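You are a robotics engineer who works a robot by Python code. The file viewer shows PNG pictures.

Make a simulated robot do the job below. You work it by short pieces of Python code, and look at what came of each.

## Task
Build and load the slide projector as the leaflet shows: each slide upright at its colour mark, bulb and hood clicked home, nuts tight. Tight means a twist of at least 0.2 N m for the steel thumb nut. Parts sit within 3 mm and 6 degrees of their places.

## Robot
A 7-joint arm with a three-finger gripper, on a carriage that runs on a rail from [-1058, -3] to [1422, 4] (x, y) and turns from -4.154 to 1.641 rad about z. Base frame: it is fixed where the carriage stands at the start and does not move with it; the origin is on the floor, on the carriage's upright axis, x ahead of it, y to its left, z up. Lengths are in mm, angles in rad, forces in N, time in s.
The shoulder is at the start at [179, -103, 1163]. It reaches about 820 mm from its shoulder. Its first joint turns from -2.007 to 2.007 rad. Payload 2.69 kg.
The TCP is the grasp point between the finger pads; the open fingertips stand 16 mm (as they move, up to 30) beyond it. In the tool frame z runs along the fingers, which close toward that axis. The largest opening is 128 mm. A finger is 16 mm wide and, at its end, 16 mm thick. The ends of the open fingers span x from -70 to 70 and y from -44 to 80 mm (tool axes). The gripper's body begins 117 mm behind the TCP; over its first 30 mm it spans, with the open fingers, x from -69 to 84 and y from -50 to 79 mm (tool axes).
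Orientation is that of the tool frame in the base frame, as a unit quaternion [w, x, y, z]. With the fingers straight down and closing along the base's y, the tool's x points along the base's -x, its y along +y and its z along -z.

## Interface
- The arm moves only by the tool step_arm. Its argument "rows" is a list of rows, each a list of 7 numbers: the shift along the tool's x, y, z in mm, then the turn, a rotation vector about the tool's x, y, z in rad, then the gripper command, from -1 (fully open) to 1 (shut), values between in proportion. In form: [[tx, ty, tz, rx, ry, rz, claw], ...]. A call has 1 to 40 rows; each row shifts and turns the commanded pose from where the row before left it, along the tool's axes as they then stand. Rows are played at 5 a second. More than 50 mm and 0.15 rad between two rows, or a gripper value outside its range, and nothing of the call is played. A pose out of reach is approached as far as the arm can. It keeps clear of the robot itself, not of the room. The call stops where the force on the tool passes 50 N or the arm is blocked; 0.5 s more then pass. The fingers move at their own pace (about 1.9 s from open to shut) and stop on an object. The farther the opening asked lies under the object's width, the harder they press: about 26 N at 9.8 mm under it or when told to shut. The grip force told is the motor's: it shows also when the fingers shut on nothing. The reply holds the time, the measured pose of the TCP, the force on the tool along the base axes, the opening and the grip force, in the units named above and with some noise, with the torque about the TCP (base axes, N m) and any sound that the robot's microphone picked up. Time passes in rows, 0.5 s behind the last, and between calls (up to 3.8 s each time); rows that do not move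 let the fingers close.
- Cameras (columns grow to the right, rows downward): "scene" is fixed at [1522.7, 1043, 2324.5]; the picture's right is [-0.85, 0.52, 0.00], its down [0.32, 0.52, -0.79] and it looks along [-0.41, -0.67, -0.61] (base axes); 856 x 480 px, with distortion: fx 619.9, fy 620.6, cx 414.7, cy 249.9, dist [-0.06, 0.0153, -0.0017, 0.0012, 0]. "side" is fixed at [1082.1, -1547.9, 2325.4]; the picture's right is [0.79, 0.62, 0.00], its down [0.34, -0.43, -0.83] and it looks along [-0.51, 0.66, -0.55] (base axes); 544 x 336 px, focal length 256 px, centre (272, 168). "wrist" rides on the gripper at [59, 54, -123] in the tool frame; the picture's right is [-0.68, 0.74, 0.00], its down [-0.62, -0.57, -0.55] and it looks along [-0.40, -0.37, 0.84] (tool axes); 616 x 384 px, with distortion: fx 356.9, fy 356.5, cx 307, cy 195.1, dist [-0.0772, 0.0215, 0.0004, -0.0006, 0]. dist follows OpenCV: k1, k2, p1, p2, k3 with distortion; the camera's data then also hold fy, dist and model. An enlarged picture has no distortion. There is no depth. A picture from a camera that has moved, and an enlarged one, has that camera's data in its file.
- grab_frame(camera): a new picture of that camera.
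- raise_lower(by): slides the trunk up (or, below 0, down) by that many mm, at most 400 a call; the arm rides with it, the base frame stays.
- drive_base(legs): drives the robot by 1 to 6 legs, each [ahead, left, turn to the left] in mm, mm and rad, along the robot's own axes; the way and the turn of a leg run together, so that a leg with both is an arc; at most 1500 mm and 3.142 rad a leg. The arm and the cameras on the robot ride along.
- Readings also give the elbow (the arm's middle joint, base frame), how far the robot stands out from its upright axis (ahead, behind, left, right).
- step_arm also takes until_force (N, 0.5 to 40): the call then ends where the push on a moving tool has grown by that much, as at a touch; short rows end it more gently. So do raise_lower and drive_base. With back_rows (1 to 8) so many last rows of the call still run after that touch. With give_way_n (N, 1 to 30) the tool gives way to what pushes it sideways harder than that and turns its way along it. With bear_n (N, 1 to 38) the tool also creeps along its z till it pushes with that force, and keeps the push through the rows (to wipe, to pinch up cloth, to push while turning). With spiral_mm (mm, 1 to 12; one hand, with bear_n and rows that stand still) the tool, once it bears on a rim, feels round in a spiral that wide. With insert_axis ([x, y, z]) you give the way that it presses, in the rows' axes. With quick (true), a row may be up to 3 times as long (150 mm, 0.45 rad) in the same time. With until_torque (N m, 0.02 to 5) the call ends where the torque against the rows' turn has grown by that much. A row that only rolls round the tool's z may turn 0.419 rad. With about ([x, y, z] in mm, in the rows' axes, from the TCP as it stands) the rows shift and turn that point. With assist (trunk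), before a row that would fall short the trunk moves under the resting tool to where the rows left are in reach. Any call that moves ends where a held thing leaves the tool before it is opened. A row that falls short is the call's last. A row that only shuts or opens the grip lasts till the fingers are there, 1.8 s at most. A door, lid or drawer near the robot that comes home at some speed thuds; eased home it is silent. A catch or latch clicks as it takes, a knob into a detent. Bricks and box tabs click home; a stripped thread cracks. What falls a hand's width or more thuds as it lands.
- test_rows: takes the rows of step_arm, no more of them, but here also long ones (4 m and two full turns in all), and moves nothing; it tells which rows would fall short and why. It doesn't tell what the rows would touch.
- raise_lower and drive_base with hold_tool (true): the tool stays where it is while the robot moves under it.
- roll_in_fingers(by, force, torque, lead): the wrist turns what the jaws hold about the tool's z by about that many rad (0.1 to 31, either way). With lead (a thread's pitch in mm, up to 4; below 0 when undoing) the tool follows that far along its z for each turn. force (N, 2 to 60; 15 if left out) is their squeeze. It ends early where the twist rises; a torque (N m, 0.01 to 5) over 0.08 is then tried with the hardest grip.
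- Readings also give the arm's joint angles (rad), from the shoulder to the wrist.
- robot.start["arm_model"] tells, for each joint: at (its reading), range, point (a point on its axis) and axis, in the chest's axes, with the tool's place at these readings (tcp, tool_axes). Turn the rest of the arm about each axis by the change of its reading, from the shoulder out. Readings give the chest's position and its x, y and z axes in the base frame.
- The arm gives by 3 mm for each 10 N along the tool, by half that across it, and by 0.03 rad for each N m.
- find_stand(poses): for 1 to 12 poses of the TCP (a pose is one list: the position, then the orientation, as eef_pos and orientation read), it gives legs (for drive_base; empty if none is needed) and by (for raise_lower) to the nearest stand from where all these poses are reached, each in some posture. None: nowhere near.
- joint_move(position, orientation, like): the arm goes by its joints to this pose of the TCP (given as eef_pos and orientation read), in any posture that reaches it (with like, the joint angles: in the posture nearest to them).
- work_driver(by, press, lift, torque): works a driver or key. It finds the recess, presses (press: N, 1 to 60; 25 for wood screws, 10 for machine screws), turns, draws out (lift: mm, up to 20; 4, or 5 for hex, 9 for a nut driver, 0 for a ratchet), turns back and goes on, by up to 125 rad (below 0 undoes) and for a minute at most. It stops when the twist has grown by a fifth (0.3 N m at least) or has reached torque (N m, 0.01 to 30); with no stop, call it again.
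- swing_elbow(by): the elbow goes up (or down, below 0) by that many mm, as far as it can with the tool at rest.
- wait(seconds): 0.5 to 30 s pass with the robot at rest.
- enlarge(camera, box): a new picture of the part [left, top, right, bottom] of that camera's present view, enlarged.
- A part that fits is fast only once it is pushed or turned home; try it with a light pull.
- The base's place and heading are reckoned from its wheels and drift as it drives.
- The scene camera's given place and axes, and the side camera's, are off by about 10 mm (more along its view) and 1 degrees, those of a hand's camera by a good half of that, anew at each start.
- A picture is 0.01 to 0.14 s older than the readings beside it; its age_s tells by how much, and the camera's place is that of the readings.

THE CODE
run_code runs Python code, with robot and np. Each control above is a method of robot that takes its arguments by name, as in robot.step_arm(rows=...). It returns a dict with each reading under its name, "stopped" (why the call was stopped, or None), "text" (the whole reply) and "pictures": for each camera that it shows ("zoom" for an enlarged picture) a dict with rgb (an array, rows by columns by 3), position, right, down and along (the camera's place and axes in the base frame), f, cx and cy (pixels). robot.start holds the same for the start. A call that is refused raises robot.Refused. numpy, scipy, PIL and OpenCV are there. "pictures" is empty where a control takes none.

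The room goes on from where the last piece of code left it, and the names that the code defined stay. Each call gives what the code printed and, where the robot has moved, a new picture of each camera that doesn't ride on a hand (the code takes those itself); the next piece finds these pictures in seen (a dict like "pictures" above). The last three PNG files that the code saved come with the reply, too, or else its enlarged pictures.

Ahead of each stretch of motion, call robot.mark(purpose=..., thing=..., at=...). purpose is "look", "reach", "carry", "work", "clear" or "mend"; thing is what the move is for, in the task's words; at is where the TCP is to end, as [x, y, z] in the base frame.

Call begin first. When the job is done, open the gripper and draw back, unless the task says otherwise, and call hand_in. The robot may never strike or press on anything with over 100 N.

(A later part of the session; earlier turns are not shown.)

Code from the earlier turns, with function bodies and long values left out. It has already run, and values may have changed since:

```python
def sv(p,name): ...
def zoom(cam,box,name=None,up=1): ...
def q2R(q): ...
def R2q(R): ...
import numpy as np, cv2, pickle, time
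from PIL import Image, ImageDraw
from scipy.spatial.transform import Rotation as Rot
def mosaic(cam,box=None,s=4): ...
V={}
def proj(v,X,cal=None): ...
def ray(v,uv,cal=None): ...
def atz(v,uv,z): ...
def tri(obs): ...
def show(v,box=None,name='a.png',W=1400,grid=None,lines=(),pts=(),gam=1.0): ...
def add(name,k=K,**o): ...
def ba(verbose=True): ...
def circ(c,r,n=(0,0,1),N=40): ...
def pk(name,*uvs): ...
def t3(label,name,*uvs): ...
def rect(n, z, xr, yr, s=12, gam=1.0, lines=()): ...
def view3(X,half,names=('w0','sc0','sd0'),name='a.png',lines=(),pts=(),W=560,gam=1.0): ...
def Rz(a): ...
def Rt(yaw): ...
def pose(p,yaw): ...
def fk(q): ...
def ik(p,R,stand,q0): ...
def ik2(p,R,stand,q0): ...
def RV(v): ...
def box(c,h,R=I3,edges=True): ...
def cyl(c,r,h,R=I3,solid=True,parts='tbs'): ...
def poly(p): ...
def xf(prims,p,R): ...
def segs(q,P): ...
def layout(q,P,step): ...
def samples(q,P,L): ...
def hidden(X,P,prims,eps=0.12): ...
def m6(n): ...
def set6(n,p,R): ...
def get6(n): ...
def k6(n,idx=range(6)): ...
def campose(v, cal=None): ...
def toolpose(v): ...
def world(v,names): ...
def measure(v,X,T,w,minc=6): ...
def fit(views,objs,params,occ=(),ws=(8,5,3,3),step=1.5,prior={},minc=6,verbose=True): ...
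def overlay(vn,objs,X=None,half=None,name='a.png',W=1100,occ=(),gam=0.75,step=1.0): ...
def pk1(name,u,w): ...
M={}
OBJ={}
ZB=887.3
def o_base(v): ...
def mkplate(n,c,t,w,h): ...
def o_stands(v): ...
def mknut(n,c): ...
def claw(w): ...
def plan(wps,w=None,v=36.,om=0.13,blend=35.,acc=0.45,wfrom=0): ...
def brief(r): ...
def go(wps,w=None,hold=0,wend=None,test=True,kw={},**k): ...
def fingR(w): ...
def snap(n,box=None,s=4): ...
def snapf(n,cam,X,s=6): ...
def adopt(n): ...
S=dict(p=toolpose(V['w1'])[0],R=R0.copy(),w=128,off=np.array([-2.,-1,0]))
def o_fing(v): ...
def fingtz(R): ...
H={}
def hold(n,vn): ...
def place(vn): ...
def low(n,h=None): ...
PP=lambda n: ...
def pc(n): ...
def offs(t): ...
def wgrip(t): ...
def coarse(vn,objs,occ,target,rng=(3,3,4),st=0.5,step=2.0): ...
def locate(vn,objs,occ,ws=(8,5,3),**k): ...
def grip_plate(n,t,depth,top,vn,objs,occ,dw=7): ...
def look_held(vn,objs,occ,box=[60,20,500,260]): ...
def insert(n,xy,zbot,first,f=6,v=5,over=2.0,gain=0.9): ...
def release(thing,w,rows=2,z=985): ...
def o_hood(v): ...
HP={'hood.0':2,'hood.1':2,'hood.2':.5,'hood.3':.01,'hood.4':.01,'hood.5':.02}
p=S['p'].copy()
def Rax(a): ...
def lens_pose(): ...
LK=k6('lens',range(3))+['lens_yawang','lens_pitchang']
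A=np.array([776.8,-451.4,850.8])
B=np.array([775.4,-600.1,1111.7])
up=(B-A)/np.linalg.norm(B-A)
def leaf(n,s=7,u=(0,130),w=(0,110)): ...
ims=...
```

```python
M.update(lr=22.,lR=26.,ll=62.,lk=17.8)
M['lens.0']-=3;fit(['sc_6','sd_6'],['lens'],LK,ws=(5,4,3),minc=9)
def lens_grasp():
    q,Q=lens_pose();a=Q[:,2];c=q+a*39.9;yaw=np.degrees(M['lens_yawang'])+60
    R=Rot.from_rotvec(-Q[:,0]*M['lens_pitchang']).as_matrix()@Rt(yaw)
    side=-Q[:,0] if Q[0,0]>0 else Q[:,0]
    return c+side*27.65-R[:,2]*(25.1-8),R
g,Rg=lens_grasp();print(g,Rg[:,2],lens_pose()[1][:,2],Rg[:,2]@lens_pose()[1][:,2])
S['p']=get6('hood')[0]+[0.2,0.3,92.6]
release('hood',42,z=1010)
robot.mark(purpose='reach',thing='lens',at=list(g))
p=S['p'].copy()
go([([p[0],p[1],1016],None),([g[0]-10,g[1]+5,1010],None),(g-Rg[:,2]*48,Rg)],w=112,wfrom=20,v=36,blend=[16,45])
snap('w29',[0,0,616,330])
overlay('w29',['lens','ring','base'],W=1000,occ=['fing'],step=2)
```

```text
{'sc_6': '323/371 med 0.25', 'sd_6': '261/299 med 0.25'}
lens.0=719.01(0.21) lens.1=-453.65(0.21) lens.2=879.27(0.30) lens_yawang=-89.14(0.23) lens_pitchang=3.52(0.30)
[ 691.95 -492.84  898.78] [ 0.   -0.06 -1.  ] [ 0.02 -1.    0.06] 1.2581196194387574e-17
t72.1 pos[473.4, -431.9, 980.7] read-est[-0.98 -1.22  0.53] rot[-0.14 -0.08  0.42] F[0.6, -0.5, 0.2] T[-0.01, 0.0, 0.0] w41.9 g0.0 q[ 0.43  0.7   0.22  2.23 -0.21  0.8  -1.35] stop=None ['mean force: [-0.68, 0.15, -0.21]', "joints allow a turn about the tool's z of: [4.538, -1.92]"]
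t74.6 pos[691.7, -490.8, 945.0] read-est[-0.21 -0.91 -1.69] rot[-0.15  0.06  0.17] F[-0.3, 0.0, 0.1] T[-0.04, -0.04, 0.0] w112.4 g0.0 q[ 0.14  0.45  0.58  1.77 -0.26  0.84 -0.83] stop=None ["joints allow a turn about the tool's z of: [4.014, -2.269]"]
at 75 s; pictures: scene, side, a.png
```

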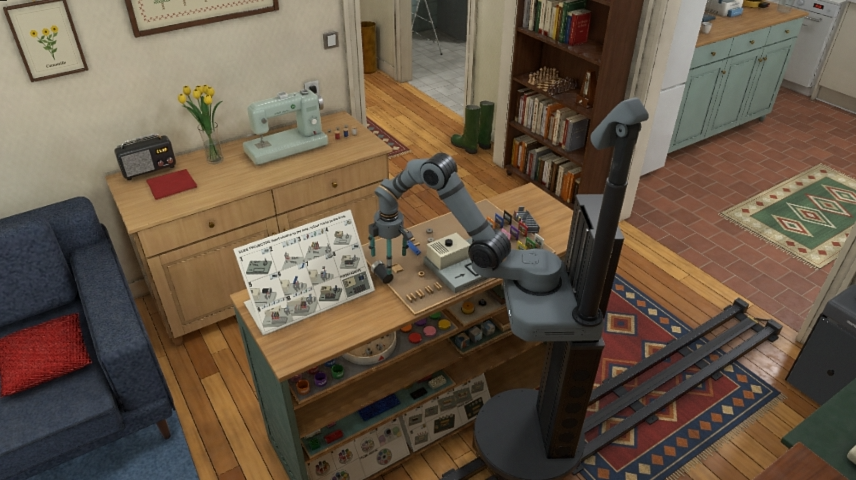

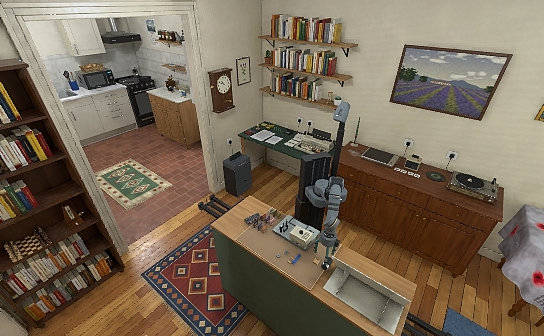

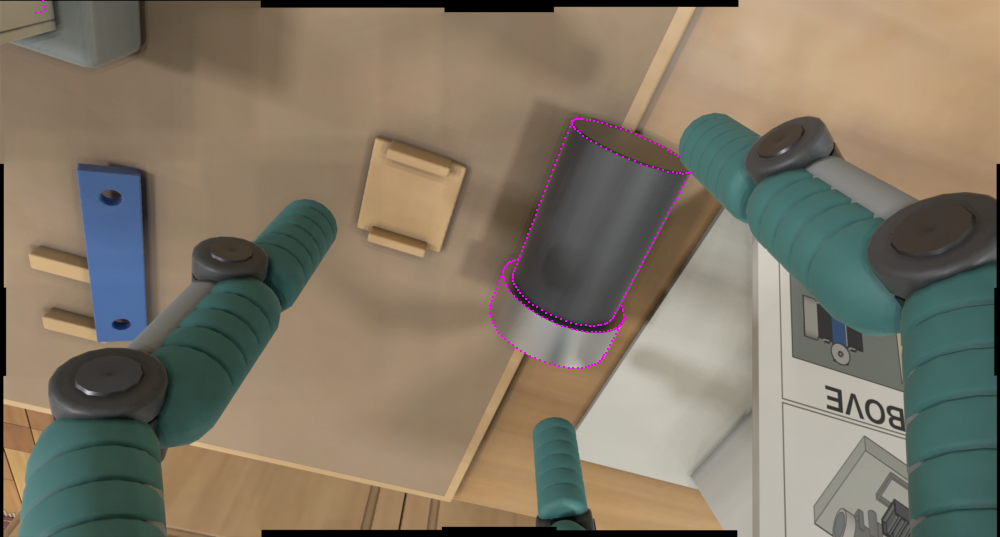

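```python
M.update(bl=88.,bw=20.,bt=6.,bhr=3.5)
# bar frame: origin at the middle of its top face, y along it
set6('bar',np.array([538.3,-577.8,867.3]),Rot.from_euler('y',22,degrees=True).as_matrix())
OBJ['bar']=lambda v: xf([box([0,0,-M['bt']/2],[M['bw']/2,M['bl']/2,M['bt']/2])]+[cyl([0,s*34,-1],M['bhr'],1,solid=False,parts='t') for s in(-1,1)],*get6('bar'))
fit(['w0','w1','w2','w8','w26','sc0','sd0'],['bar'],k6('bar')+['bl','bw','bt','bhr'],occ=['fing'],ws=(14,10,6,4,3),prior={'bar.4':0.3})
snapf('sd_7','side',[700,-490,880]);snapf('sc_7','scene',[700,-490,880]);V['sd_7']['link']='w29';V['sc_7']['link']='w29'
locate('w29',['lens','bar'],['fing'])
fit(['w29','sd_7','sc_7'],['lens','bar','fing'],k6('w29')+LK+['w29_tz'],ws=(5,4,3),minc=8)
view3([660,-510,862],40,names=('w29','sc0','sd0'),name='a.png',W=450)
ims=[np.array(overlay(n,['bar'],X=[535,-578,866],half=55,W=450,name=None,occ=['fing'],step=2).resize((450,324))) for n in('w0','w1','w26','w29','sc0','sd0')]
Image.fromarray(np.vstack([np.hstack(ims[:3]),np.hstack(ims[3:])])).save('b.png')
```

```text
{'w0': '216/238 med 0.49', 'w1': '269/296 med 0.13', 'w2': '239/296 med 0.17', 'w8': '99/141 med 0.52', 'w26': '224/249 med 0.50', 'sc0': '282/296 med 0.23', 'sd0': '268/296 med 0.19'}
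bar.0=536.73(0.03) bar.1=-580.25(0.10) bar.2=864.95(0.08) bar.3=-0.03(0.14) bar.4=14.39(0.38) bar.5=-1.01(0.04) bl=88.89(0.23) bw=20.74(0.03) bt=0.27(0.12) bhr=3.67(0.13)
{'w29': '524/591 med 0.76'}
w29.0=0.28(0.12) w29.1=-0.76(0.10) w29.2=-1.16(0.10) w29.3=-0.12(0.08) w29.4=-0.05(0.06) w29.5=0.06(0.04)
read-vis [-0.48 -0.15 -0.53]
{'w29': '577/682 med 0.60', 'sd_7': '551/635 med 0.22', 'sc_7': '641/707 med 0.31'}
w29.0=0.15(0.15) w29.1=-0.81(0.18) w29.2=-1.51(0.19) w29.3=-0.18(0.11) w29.4=-0.00(0.07) w29.5=0.13(0.04) lens.0=718.72(0.13) lens.1=-453.73(0.16) lens.2=878.85(0.21) lens_yawang=-89.04(0.09) lens_pitchang=3.73(0.14) w29_tz=21.09(0.10)
at 75 s; pictures: a.png, b.png
```

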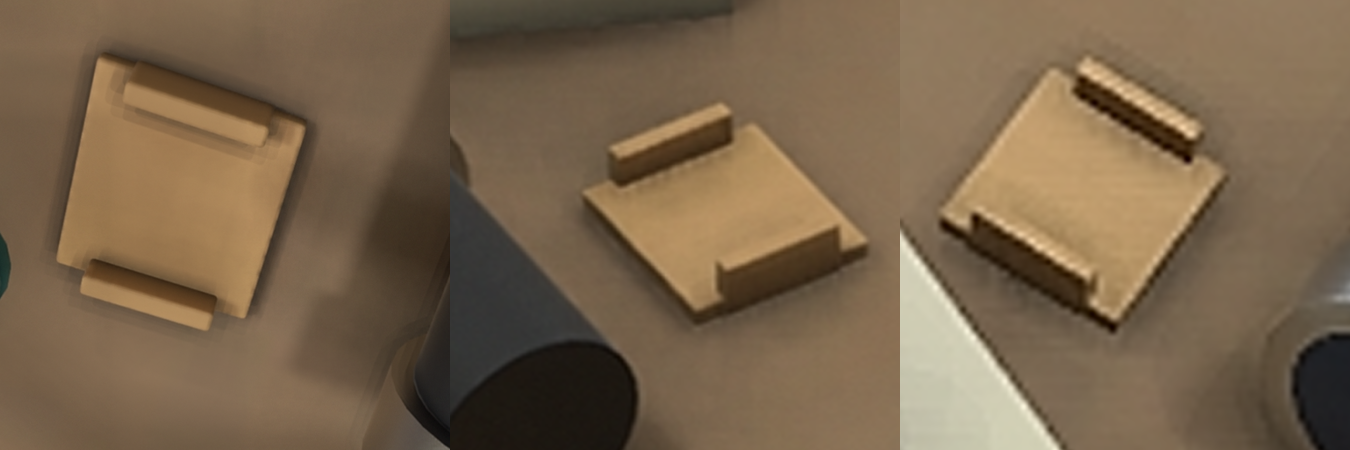

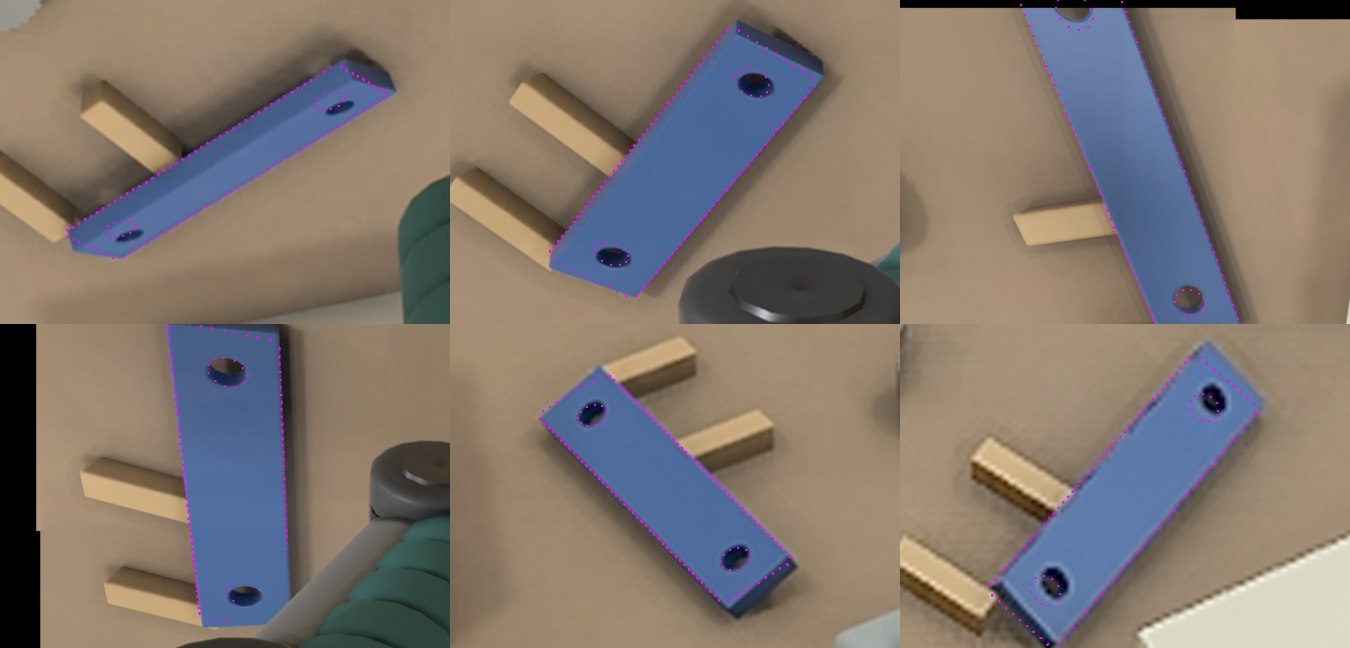

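```python
adopt('w29');g,Rg=lens_grasp();print(g)
go([(g-Rg[:,2]*25,Rg),(g,Rg)],v=20,blend=8,hold=4,wend=85,test=False)
snap('w30',[100,0,560,300]);snapf('sd_8','side',[700,-490,880]);snapf('sc_8','scene',[700,-490,880]);V['sd_8']['link']='w30';V['sc_8']['link']='w30'
locate('w30',['lens'],['fing'])
fit(['w30','sd_8','sc_8'],['lens','fing'],k6('w30')+LK+['w30_tz','w30_dR0','w30_dR1','w30_dR2'],ws=(6,4,3),minc=8,prior={'w30.3':.003,'w30.4':.003,'w30.5':.003})
ims=[np.array(overlay(n,['lens','fing'],X=[705,-490,890],half=85,W=560,name=None,step=2).resize((560,403))) for n in('w30','sc_8','sd_8')]
Image.fromarray(np.hstack(ims)).save('b.png')
```

```text
tool at [ 692.06 -490.71  945.18] rot err [-0.18 -0.    0.13]
[ 691.72 -492.89  898.51]
t77.5 pos[689.6, -492.4, 900.6] read-est[-2.12  0.49  2.09] rot[ 0.25 -0.1   0.19] F[0.9, 1.3, 0.4] T[0.05, -0.06, 0.04] w94.3 g21.1 q[ 0.13  0.47  0.7   1.79 -0.22  0.69 -0.79] stop=None ['mean force: [0.98, 0.93, 0.18]', "joints allow a turn about the tool's z of: [4.014, -2.443]"]
{'w30': '257/297 med 0.59'}
w30.0=-0.10(0.09) w30.1=0.21(0.09) w30.2=0.91(0.14) w30.3=-0.08(0.11) w30.4=-0.23(0.17) w30.5=-0.14(0.08)
read-vis [-2.02  0.28  1.18]
{'w30': '292/348 med 0.40', 'sd_8': '245/289 med 0.28', 'sc_8': '326/381 med 0.28'}
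w30.0=-0.29(0.14) w30.1=-0.45(0.20) w30.2=0.92(0.22) w30.3=-0.12(0.16) w30.4=-0.21(0.16) w30.5=-0.10(0.12) lens.0=718.21(0.16) lens.1=-454.26(0.19) lens.2=879.12(0.25) lens_yawang=-88.68(0.13) lens_pitchang=3.46(0.20) w30_tz=25.48(0.20) w30_dR0=-0.27(0.07) w30_dR1=-0.12(0.83) w30_dR2=-0.38(0.07)
at 78 s; pictures: scene, side, b.png
```

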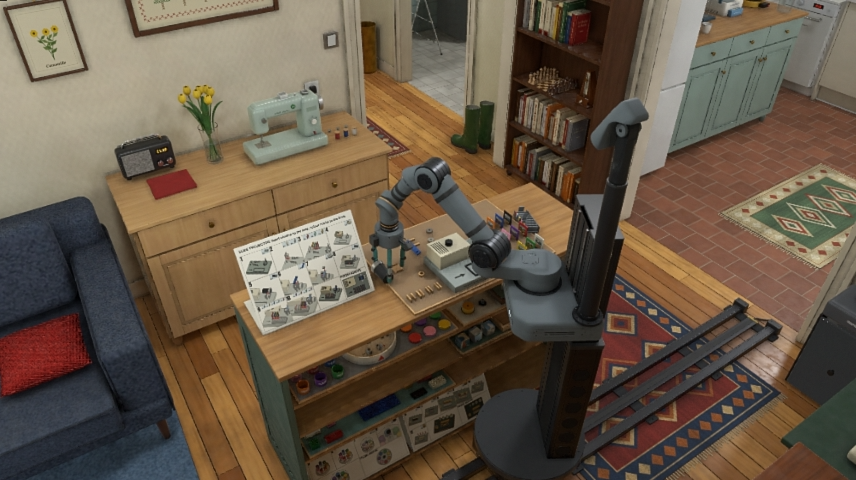

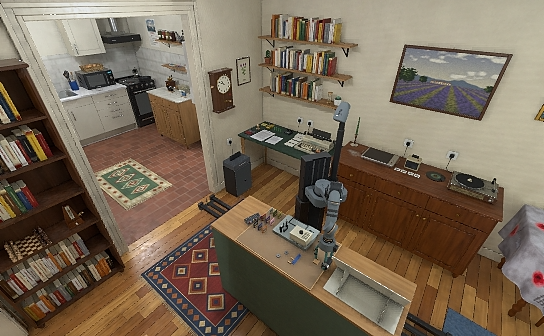

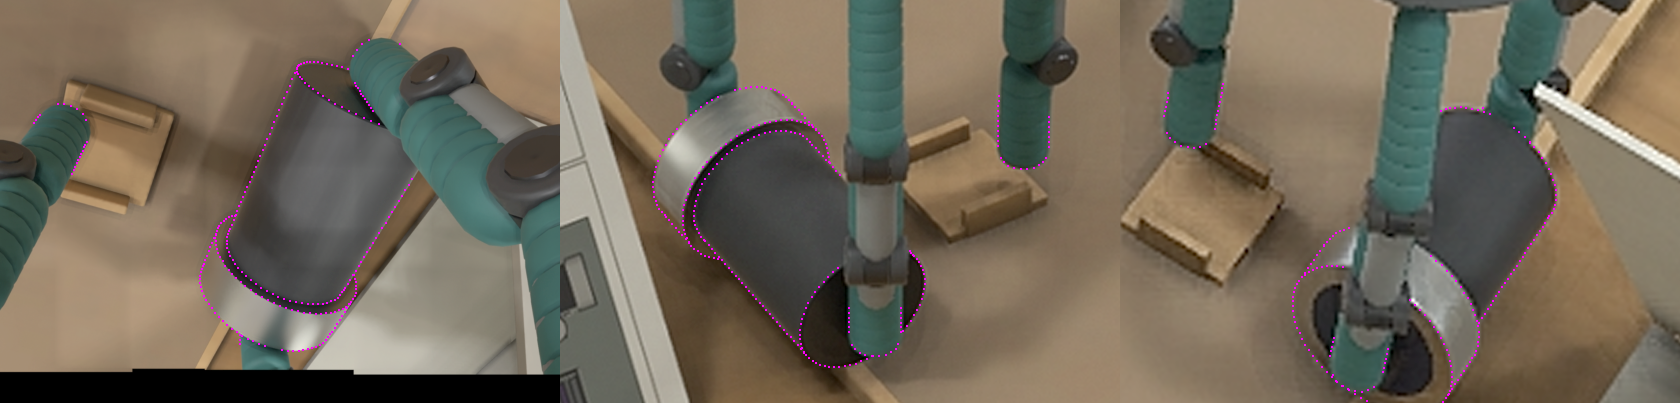

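```python
adopt('w30')
def hold_lens(vn):
    p,R=toolpose(V[vn]);q,Q=lens_pose();HL['p']=R.T@(q-p);HL['a']=R.T@Q[:,2];print('lens in hand',HL['p'],HL['a']*100)
def place_lens(vn):
    p,R=toolpose(V[vn]);q=p+R@HL['p'];a=R@HL['a']
    for i in range(3): M[f'lens.{i}']=float(q[i])
    M['lens_yawang']=float(np.arctan2(a[1],a[0]));M['lens_pitchang']=float(np.arcsin(a[2]))
HL={};hold_lens('w30')
LT=np.array([356.2,-431,917.2]);Rp=Rt(-120.2);tgt=LT-Rp@HL['p'];print(tgt,Rp@HL['a'])
robot.mark(purpose='carry',thing='lens',at=list(tgt))
p=S['p'].copy()
go([([p[0]-8,p[1]+6,1025],Rt(-34)),([tgt[0],tgt[1],1025],Rp),(tgt+[0,0,17],None)],v=[28,34,20],blend=[60,35])
snap('w31',[0,0,616,300]);locate('w31',['base','hood'],['fing']) if False else None
place_lens('w31');overlay('w31',['lens','base'],W=1000,occ=['fing','hood'],step=2)
```

```text
tool at [ 691.42 -493.34  899.43] rot err [-0.12 -0.21 -0.1 ]
lens in hand [-3.66 48.25 17.77] [-50.72 -86.18   0.69]
[ 316.33 -403.57  934.97] [-1.   -0.   -0.01]
t82.2 pos[316.0, -402.3, 951.9] read-est[-0.33  1.27 -0.07] rot[-0.01  0.26 -0.21] F[0.4, 0.0, -2.3] T[0.06, 0.01, 0.03] w94.3 g21.1 q[ 0.56  1.09  0.33  2.22 -0.18  0.69 -0.27] stop=None ["joints allow a turn about the tool's z of: [3.316, -2.967]"]
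at 82 s; pictures: scene, side, a.png
```

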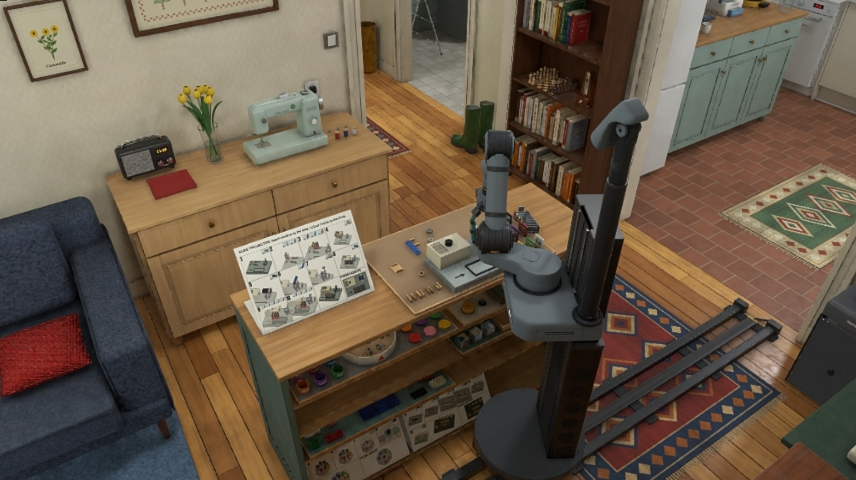

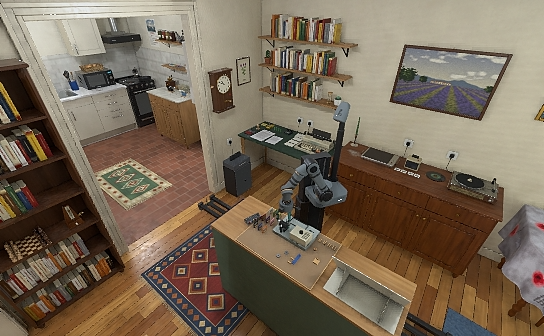

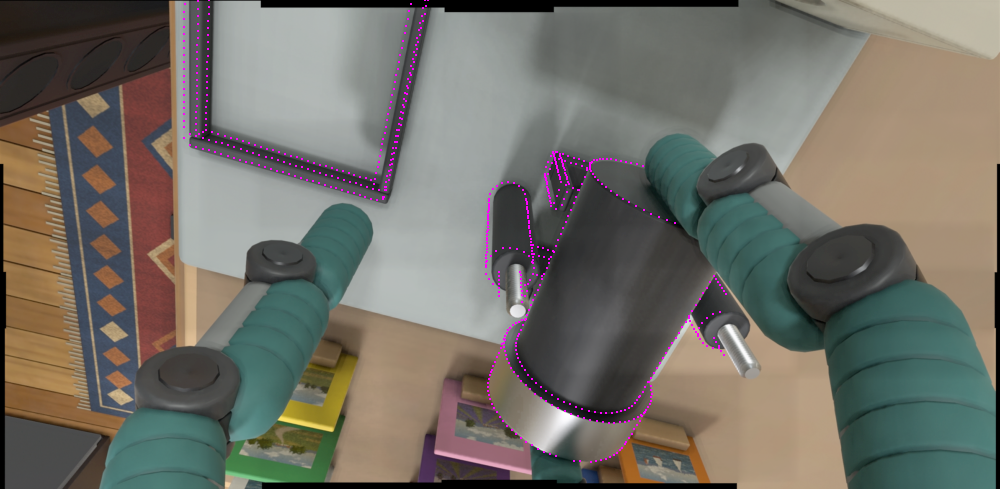

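```python
locate('w31',['base'],['fing','lens','hood']);place_lens('w31')
snapf('sd_9','side',[330,-431,920]);V['sd_9']['link']='w31'
fit(['w31'],['lens'],LK,occ=['fing','base'],ws=(8,5,3),prior={'lens.0':.7,'lens.1':.7,'lens.2':.7})
fit(['w31','sd_9'],['lens','base'],k6('w31')+LK+['postx','posty','posth','cry','crh','crz'],occ=['fing','hood'],ws=(5,4,3))
ims=[np.array(overlay(n,['lens','base'],X=[325,-431,925],half=65,W=700,name=None,step=2,occ=['fing','hood']).resize((700,504))) for n in('w31','sd_9')]
Image.fromarray(np.hstack(ims)).save('b.png')
```

```text
{'w31': '540/619 med 0.79'}
w31.0=0.30(0.11) w31.1=1.82(0.06) w31.2=0.08(0.13) w31.3=-0.19(0.06) w31.4=0.16(0.10) w31.5=-0.30(0.04)
read-vis [-0.63 -0.56 -0.14]
{'w31': '265/295 med 0.54'}
lens.0=356.01(0.10) lens.1=-429.53(0.08) lens.2=933.81(0.19) lens_yawang=180.04(0.08) lens_pitchang=-0.12(0.17)
{'w31': '799/910 med 0.57', 'sd_9': '1193/1321 med 0.17'}
w31.0=0.40(0.15) w31.1=1.98(0.09) w31.2=-0.01(0.18) w31.3=-0.25(0.07) w31.4=0.36(0.13) w31.5=-0.33(0.05) lens.0=355.88(0.15) lens.1=-429.45(0.10) lens.2=933.51(0.26) lens_yawang=180.03(0.10) lens_pitchang=0.02(0.22) postx=324.12(0.11) posty=-430.89(0.07) posth=52.47(0.22) cry=22.60(0.08) crh=34.10(0.49) crz=7.27(0.60)
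at 82 s; pictures: b.png
```

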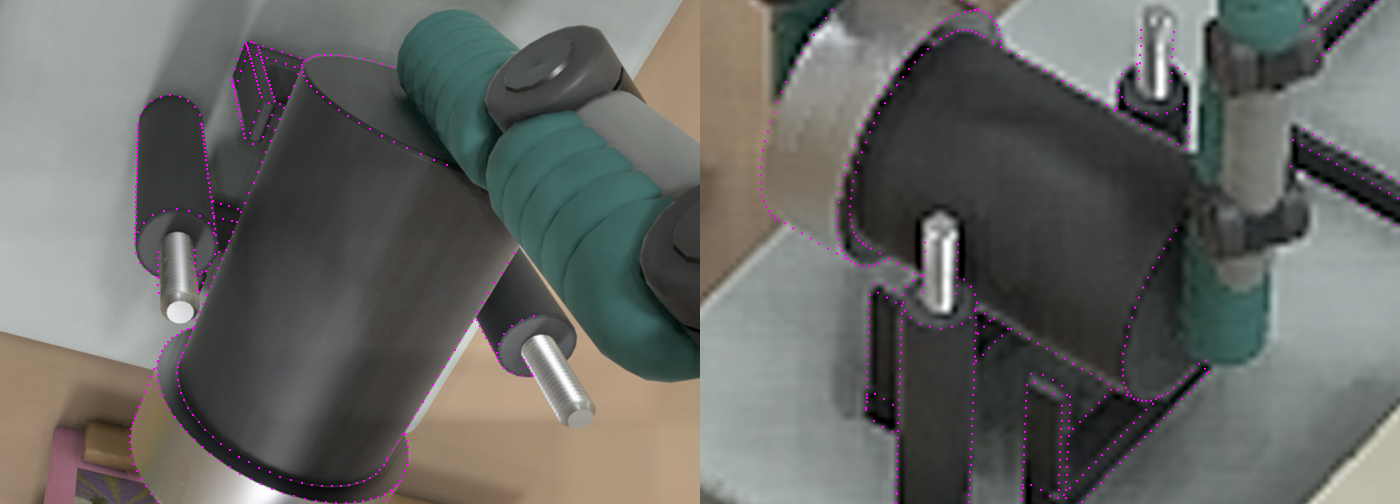

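```python
adopt('w31');hold_lens('w31');p=S['p'].copy();d=LT-lens_pose()[0];d[1]=-431-M['lens.1'];print(d)
go([(p+[d[0],d[1],-5],None),(p+d+[0,0,-3],None)],v=[5,4],blend=1,test=False,kw=dict(until_force=7))
snap('w32',[0,0,616,300]);place_lens('w32');locate('w32',['base'],['fing','lens','hood']);place_lens('w32')
fit(['w32'],['lens'],LK,occ=['fing','base'],ws=(8,5,3),prior={'lens.0':.7,'lens.1':.7,'lens.2':.7})
overlay('w32',['lens','base'],X=[325,-431,925],half=65,W=600,step=2,occ=['fing','hood'])
```

```text
tool at [ 316.73 -401.59  951.96] rot err [-0.25  0.36 -0.33]
lens in hand [-3.99 47.94 18.32] [-50.85 -86.1    0.6 ]
[  0.32  -1.55 -16.31]
t83.8 pos[314.7, -404.4, 934.6] read-est[-2.35 -1.27  1.95] rot[-0.26 -0.01 -0.05] F[-0.2, 1.3, 4.6] T[-0.13, -0.19, 0.05] w94.3 g21.7 q[ 0.55  1.1   0.38  2.23 -0.15  0.61 -0.26] stop=None ["joints allow a turn about the tool's z of: [3.316, -2.967]"]
{'w32': '537/616 med 0.62'}
w32.0=0.22(0.07) w32.1=0.08(0.04) w32.2=2.37(0.11) w32.3=-0.36(0.05) w32.4=0.04(0.10) w32.5=-0.22(0.03)
read-vis [-2.57 -1.35 -0.42]
{'w32': '220/254 med 0.65'}
lens.0=356.86(0.09) lens.1=-430.86(0.09) lens.2=917.12(0.17) lens_yawang=-179.93(0.09) lens_pitchang=-0.34(0.14)
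at 84 s; pictures: scene, side, a.png
```

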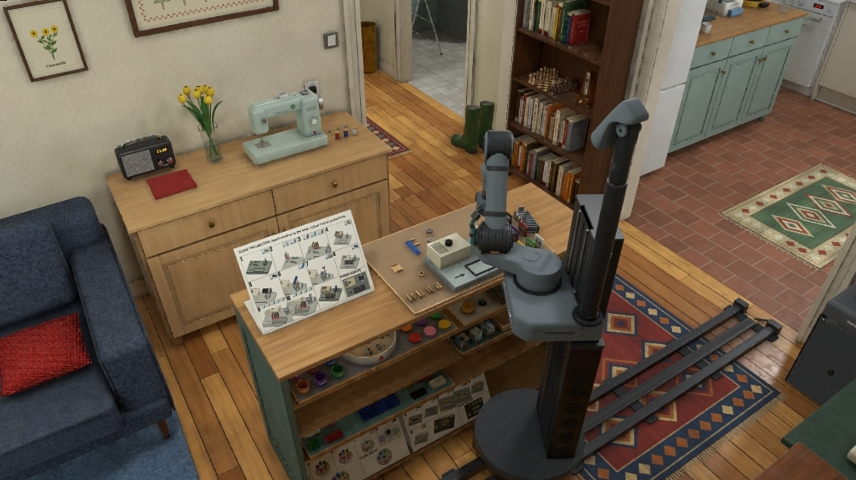

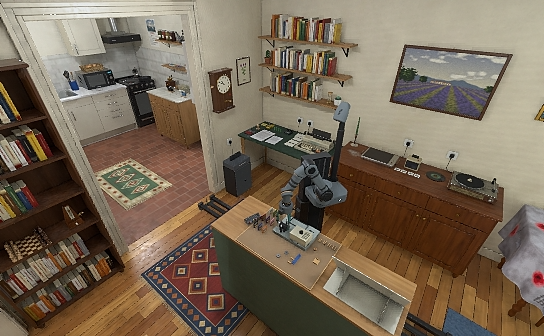

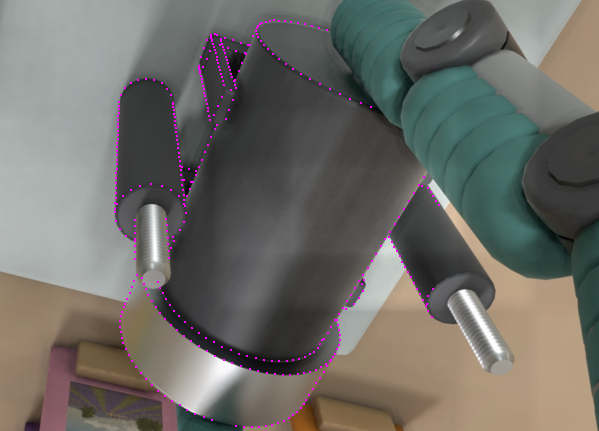

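```python
adopt('w32')
o={n:pk1.__call__ for n in ()}
view3([535,-578,866],55,names=('w0','w1','w29'),name='a.png',W=560,gam=0.7)
view3([535,-578,866],55,names=('w2','sc0','sd0'),name='b.png',W=560,gam=0.7)
```

```text
tool at [ 317.27 -403.05  935.02] rot err [-0.36  0.04 -0.22]
at 84 s; pictures: a.png, b.png
```

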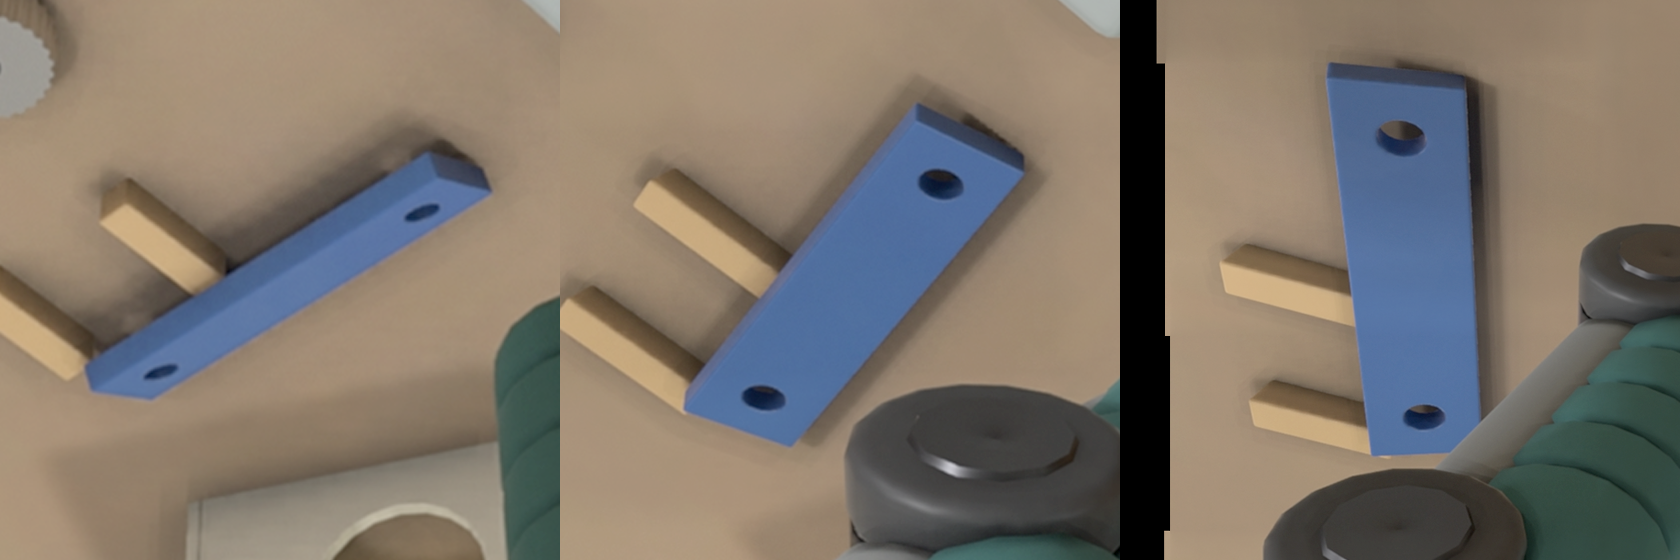

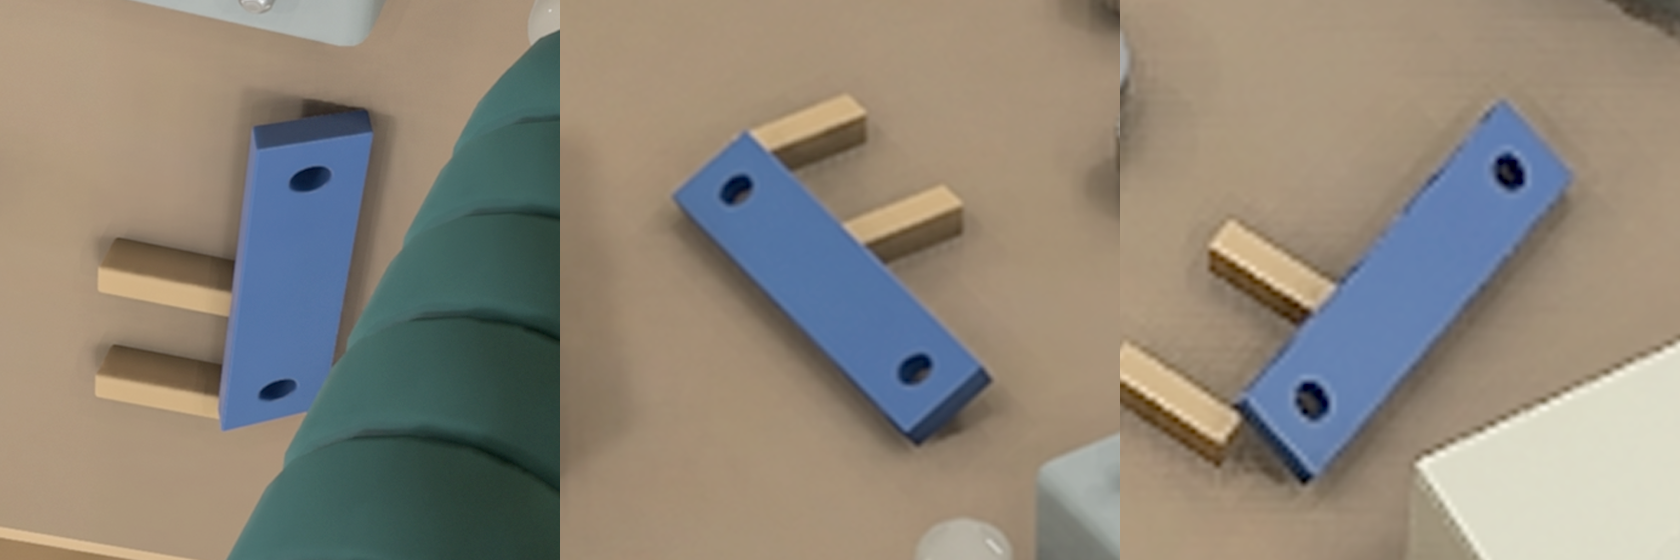

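```python
def t6(label,A_,B_):
    o={**pk('a.png',*A_),**pk('b.png',*B_)};X,e=tri(o);print(label,X,e);return X
c1=t6('top high front',[(438,177),(917,120)],[(256,150),(978,365),(1502,100)])
c2=t6('top low front',[(491,193),(1023,171)],[(372,130),(905,431),(1573,176)])
c3=t6('top high back',[(93,393),(687,410),(1372,455)],[(223,429),(747,131),(1247,398)])
c4=t6('top low back',[(152,399),(793,445)],[(673,197),(1314,473)])
t6('bot high front',[(430,152),(918,105)],[(253,128),(991,378)])
t6('rail1 top -x front',[(127,201),(659,181)],[(99,271),(962,202),(1229,222)])
t6('rail1 top -x back',[(103,217),(637,205)],[(98,293),(946,187),(1209,246)])
t6('rail2 top -x back',[(1251,421)],[(96,397),(849,96)])
t6('rail2 top +x back',[(70,379)],[(1222,446)])
c=(c1+c2+c3+c4)/4;ex=(c2+c4-c1-c3)/2;ey=(c1+c2-c3-c4)/2;print(np.linalg.norm(ex),np.linalg.norm(ey))
ey/=np.linalg.norm(ey);ex-=ey*(ex@ey);ex/=np.linalg.norm(ex);set6('bar',c,np.c_[ex,ey,np.cross(ex,ey)]);M.update(bl=88.,bw=20.,bt=5.,bhr=3.5)
fit(['w0','w1','w2','sc0','sd0'],['bar'],k6('bar')+['bl','bw','bt','bhr'],occ=['fing'],ws=(4,3,3))
ims=[np.array(overlay(n,['bar'],X=[535,-578,866],half=55,W=450,name=None,occ=['fing'],step=2).resize((450,324))) for n in('w0','w1','w2')]
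Image.fromarray(np.hstack(ims)).save('c.png')
```

```text
top high front [ 530.2  -533.67  871.6 ] [0.3, 0.26, 0.3, 0.66, 0.42]
top low front [ 547.34 -533.91  862.34] [0.22, 0.26, 0.27, 0.29, 0.06]
top high back [ 529.   -622.66  871.95] [0.43, 0.13, 0.26, 0.19, 0.29, 0.06]
top low back [ 545.75 -622.92  862.69] [0.25, 0.28, 0.36, 0.55]
bot high front [ 527.93 -533.41  867.34] [0.48, 0.2, 0.2, 0.29]
rail1 top -x front [ 500.92 -586.81  864.9 ] [0.53, 1.06, 0.72, 0.47, 0.29]
rail1 top -x back [ 500.76 -593.66  864.9 ] [0.73, 0.33, 0.89, 0.42, 0.31]
rail2 top -x back [ 502.   -626.79  867.24] [0.26, 0.29, 0.18]
rail2 top +x back [ 528.72 -629.94  864.74] [0.17, 0.17]
19.313257981859948 89.01146008852884
{'w0': '244/244 med 0.08', 'w1': '198/244 med 0.09', 'w2': '237/244 med 0.19', 'sc0': '242/244 med 0.28', 'sd0': '244/244 med 0.12'}
bar.0=538.02(0.04) bar.1=-578.44(0.10) bar.2=867.27(0.08) bar.3=0.09(0.12) bar.4=28.17(0.39) bar.5=-1.01(0.06) bl=89.86(0.24) bw=19.89(0.07) bt=5.56(0.12) bhr=3.50(0.08)
at 84 s; pictures: c.png
```

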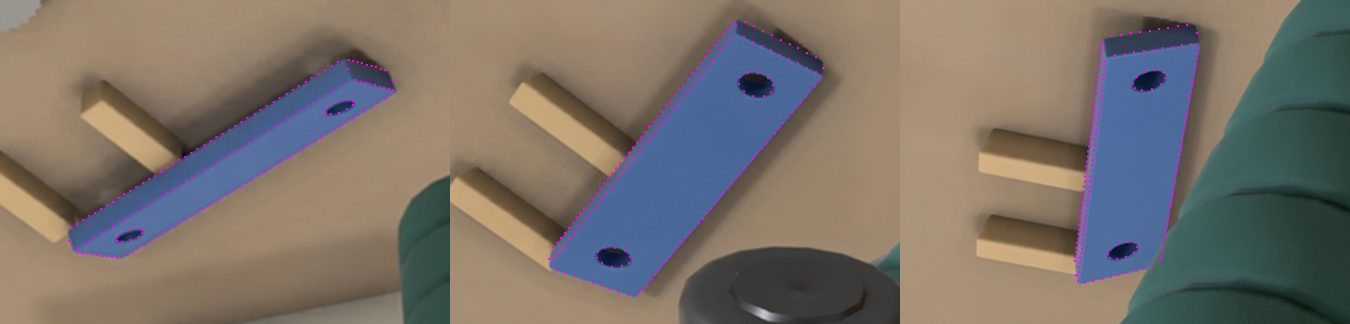

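```python
def bar_grasp(deep=0.5):
    q,Q=get6('bar');R=Q@Rt(-30);c=q-Q[:,2]*(M['bt']+deep)+Q[:,0]*0.3
    return c-Q[:,0]*30.6+Q[:,2]*22.9,R
g,Rg=bar_grasp();print(g)
release('lens',110,z=995)
robot.mark(purpose='reach',thing='blue bar',at=list(g))
p=S['p'].copy()
go([([p[0],p[1],1003],Rp),([470,-565,1003],None),(g-Rg[:,2]*70,None),(g-Rg[:,2]*28,Rg)],w=121,wfrom=60,v=[30,36,30,22],blend=[22,40,25],om=0.14)
snap('w33',[0,0,616,330])
overlay('w33',['bar','nutA','nutB'],W=1000,occ=['fing'],step=2)
```

```text
[ 519.26 -578.03  896.42]
t85.0 pos[314.8, -404.5, 934.5] read-est[-2.47 -1.45 -0.52] rot[-0.51 -0.03 -0.05] F[-0.6, -0.3, -0.4] T[-0.01, -0.01, 0.02] w109.5 g0.0 q[ 0.55  1.1   0.38  2.23 -0.14  0.61 -0.26] stop=None ['mean force: [0.14, -0.22, 0.41]', "joints allow a turn about the tool's z of: [3.316, -2.967]"]
t89.2 pos[531.8, -580.5, 919.9] read-est[-0.68 -2.31 -1.2 ] rot[-0.21 -0.09  0.12] F[-0.3, -0.2, 0.8] T[0.01, 0.01, 0.01] w120.3 g0.1 q[ 0.44  0.21  0.93  1.34 -0.88  1.33 -0.75] stop=None ["joints allow a turn about the tool's z of: [4.538, -2.269]"]
at 89 s; pictures: scene, side, a.png
```

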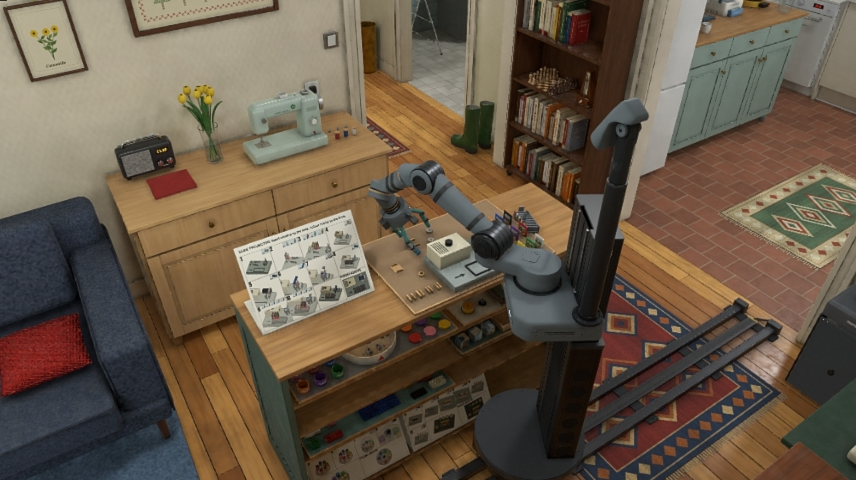

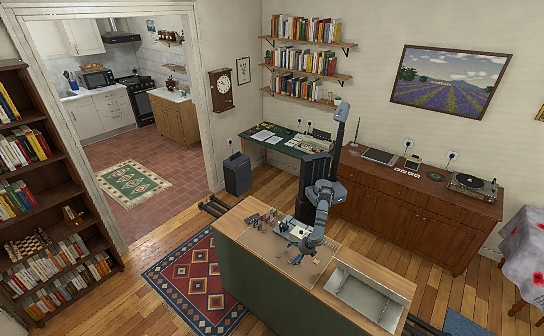

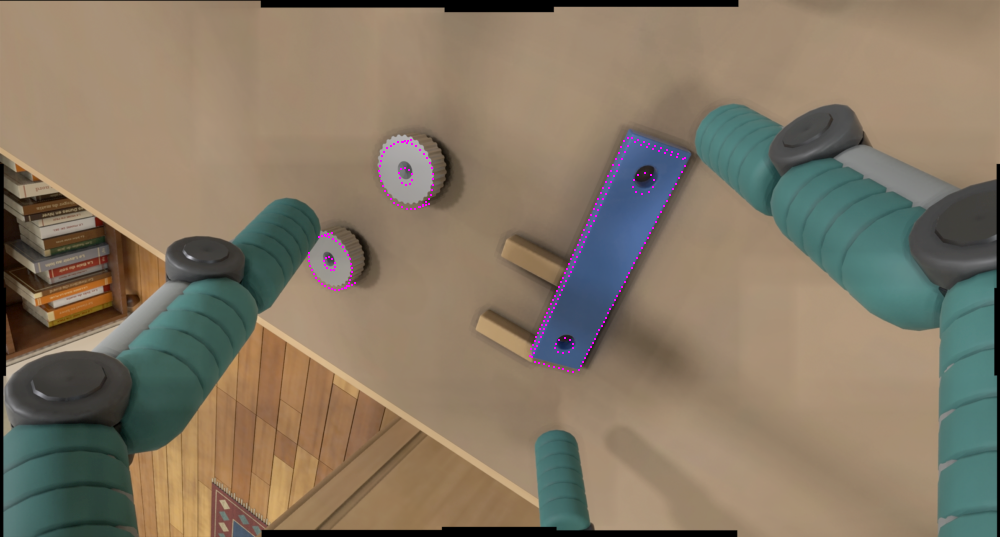

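```python
locate('w33',['bar','nutA','nutB'],['fing'])
fit(['w33','w0','w1','w2','sc0','sd0'],['bar','nutA','nutB'],k6('bar')+k6('w33')+['bl','bw','bt','bhr'],occ=['fing'],ws=(4,3),prior={'w33.3':.003,'w33.4':.003,'w33.5':.003})
adopt('w33');g,Rg=bar_grasp(0.8)
go([(g-Rg[:,2]*14,Rg),(g,Rg)],v=14,blend=5,hold=4,wend=98,test=False)
snap('w34',[100,0,560,300]);snapf('sd_10','side',[530,-578,880]);snapf('sc_10','scene',[530,-578,880]);V['sd_10']['link']='w34';V['sc_10']['link']='w34'
locate('w34',['bar','nutA','nutB'],['fing'])
fit(['w34','sd_10','sc_10'],['bar','fing','nutA','nutB'],k6('w34')+k6('bar')+['w34_tz'],ws=(6,4,3),prior={'w34.3':.003,'w34.4':.003,'w34.5':.003})
ims=[np.array(overlay(n,['bar','fing'],X=[535,-578,870],half=70,W=560,name=None,step=2).resize((560,403))) for n in('w34','sc_10','sd_10')]
Image.fromarray(np.hstack(ims)).save('b.png')
hold('bar','w34');print(np.degrees(Rot.from_matrix(Rt(-30)@H['R']).as_rotvec()))
```

```text
{'w33': '341/385 med 0.41'}
w33.0=-0.16(0.08) w33.1=-2.41(0.12) w33.2=-1.76(0.19) w33.3=-0.51(0.12) w33.4=-0.08(0.09) w33.5=0.01(0.04)
read-vis [-0.52  0.1   0.56]
{'w33': '340/385 med 0.32', 'w0': '395/396 med 0.14', 'w1': '248/294 med 0.15', 'w2': '386/396 med 0.26', 'sc0': '395/396 med 0.20', 'sd0': '396/396 med 0.12'}
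bar.0=538.01(0.04) bar.1=-578.47(0.09) bar.2=867.25(0.08) bar.3=0.08(0.10) bar.4=28.07(0.36) bar.5=-0.97(0.05) w33.0=-0.13(0.09) w33.1=-2.43(0.14) w33.2=-1.85(0.22) w33.3=-0.52(0.12) w33.4=-0.04(0.10) w33.5=0.02(0.05) bl=89.83(0.17) bw=19.88(0.06) bt=5.54(0.11) bhr=3.52(0.05)
tool at [ 532.34 -580.62  919.25] rot err [-0.52 -0.04  0.02]
t91.7 pos[517.5, -578.9, 896.6] read-est[-1.57 -0.83  0.48] rot[-0.31  0.04  0.11] F[1.4, -0.4, 2.4] T[-0.04, -0.07, 0.01] w105.9 g17.1 q[ 0.44  0.24  0.95  1.4  -0.88  1.22 -0.69] stop=None ['mean force: [1.46, -0.11, 1.82]', "joints allow a turn about the tool's z of: [4.538, -2.269]"]
{'w34': '231/329 med 1.05'}
w34.0=0.10(0.07) w34.1=-1.60(0.15) w34.2=0.04(0.21) w34.3=-0.55(0.14) w34.4=-0.11(0.13) w34.5=-0.67(0.07)
read-vis [-1.67  0.77  0.44]
{'w34': '321/414 med 0.36', 'sd_10': '324/345 med 0.15', 'sc_10': '290/298 med 0.30'}
w34.0=0.46(0.22) w34.1=-1.23(0.20) w34.2=0.47(0.38) w34.3=-0.50(0.13) w34.4=-0.11(0.12) w34.5=-0.35(0.10) bar.0=538.36(0.23) bar.1=-579.83(0.26) bar.2=867.75(0.45) bar.3=0.18(0.32) bar.4=28.31(0.92) bar.5=-0.38(0.11) w34_tz=23.15(0.24)
held at [-26.    15.27  16.65]
[0.23 0.36 1.14]
at 92 s; pictures: scene, side, b.png
```

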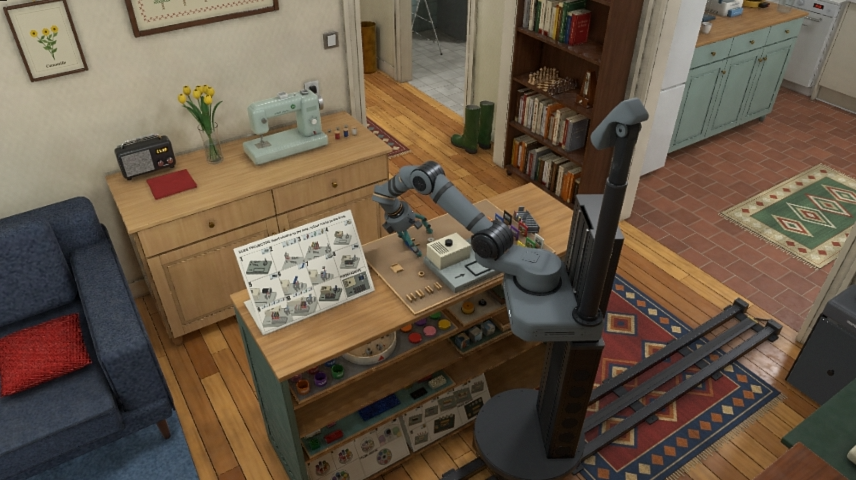

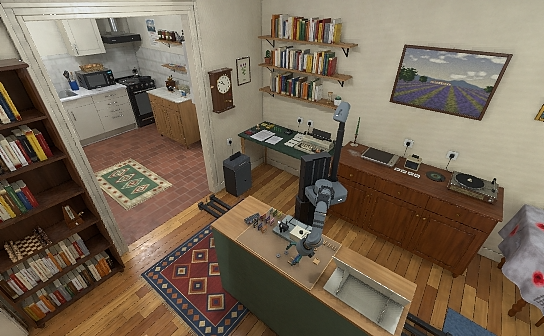

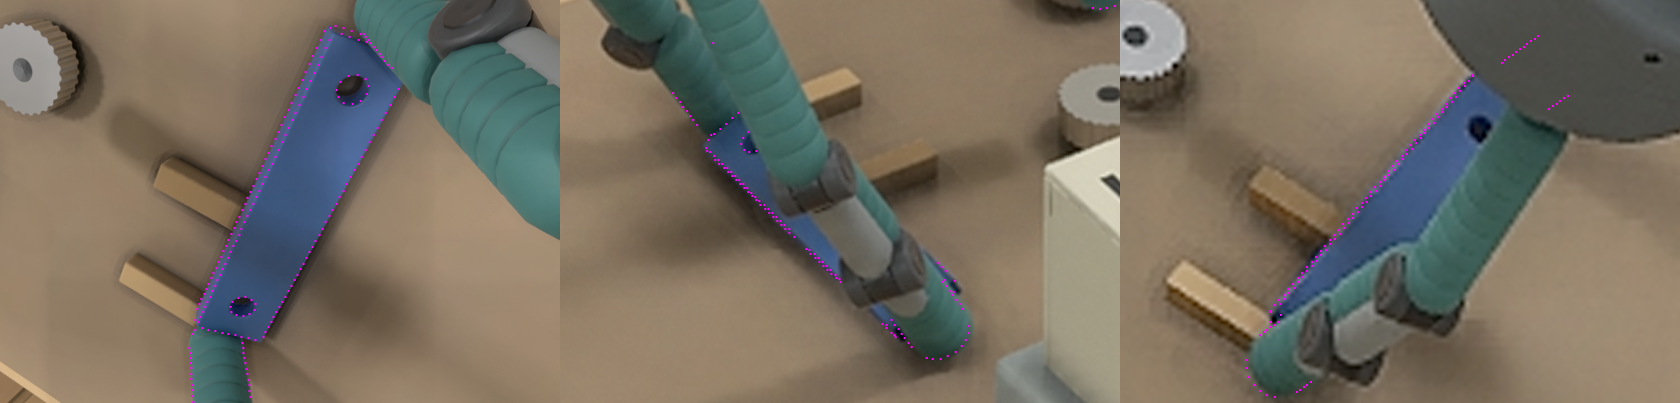

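```python
adopt('w34')
BT=np.array([324.12,-430.9,ZB+52.5+5.6]);Rp=Rt(-31.0);tgt=BT-Rp@H['p'];print(tgt)
robot.mark(purpose='carry',thing='blue bar',at=list(tgt))
p=S['p'].copy()
go([(p-Rg[:,2]*30,Rg),([490,-565,1005],None),([tgt[0],tgt[1],1012],Rp),(tgt+[0,0,23],None)],v=[20,32,34,12],blend=[20,45,18])
snap('w35',[0,0,616,300])
locate('w35',['base','lens','hood'],['fing','bar'])
BRP={'bar.0':1,'bar.1':1,'bar.2':.5,'bar.3':.01,'bar.4':.03,'bar.5':.02}
fit(['w35'],['bar'],k6('bar'),occ=['fing'],ws=(12,8,5,3),prior=BRP)
overlay('w35',['bar','base','lens'],X=[324,-431,955],half=65,W=1000,occ=['fing','hood'],step=1.5)
```

```text
tool at [ 519.54 -579.3   896.59] rot err [-0.5  -0.11 -0.35]
[ 293.97 -430.6   962.05]
t95.3 pos[291.8, -430.6, 986.5] read-est[-2.17  0.    1.45] rot[0.   0.   0.04] F[-0.3, -0.3, -1.0] T[-0.01, 0.01, -0.01] w105.9 g17.3 q[ 0.97  0.54  0.22  2.21 -0.22  0.83 -1.74] stop=None ["joints allow a turn about the tool's z of: [4.887, -1.396]"]
{'w35': '835/1019 med 0.66'}
w35.0=-2.01(0.06) w35.1=2.20(0.12) w35.2=-0.49(0.12) w35.3=-0.39(0.07) w35.4=-0.16(0.04) w35.5=-0.09(0.02)
read-vis [-0.17 -2.2   1.93]
{'w35': '215/227 med 0.33'}
bar.0=322.21(0.11) bar.1=-429.17(0.13) bar.2=967.59(0.27) bar.3=-0.13(0.24) bar.4=-0.63(0.49) bar.5=-0.03(0.11)
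at 95 s; pictures: scene, side, a.png
```

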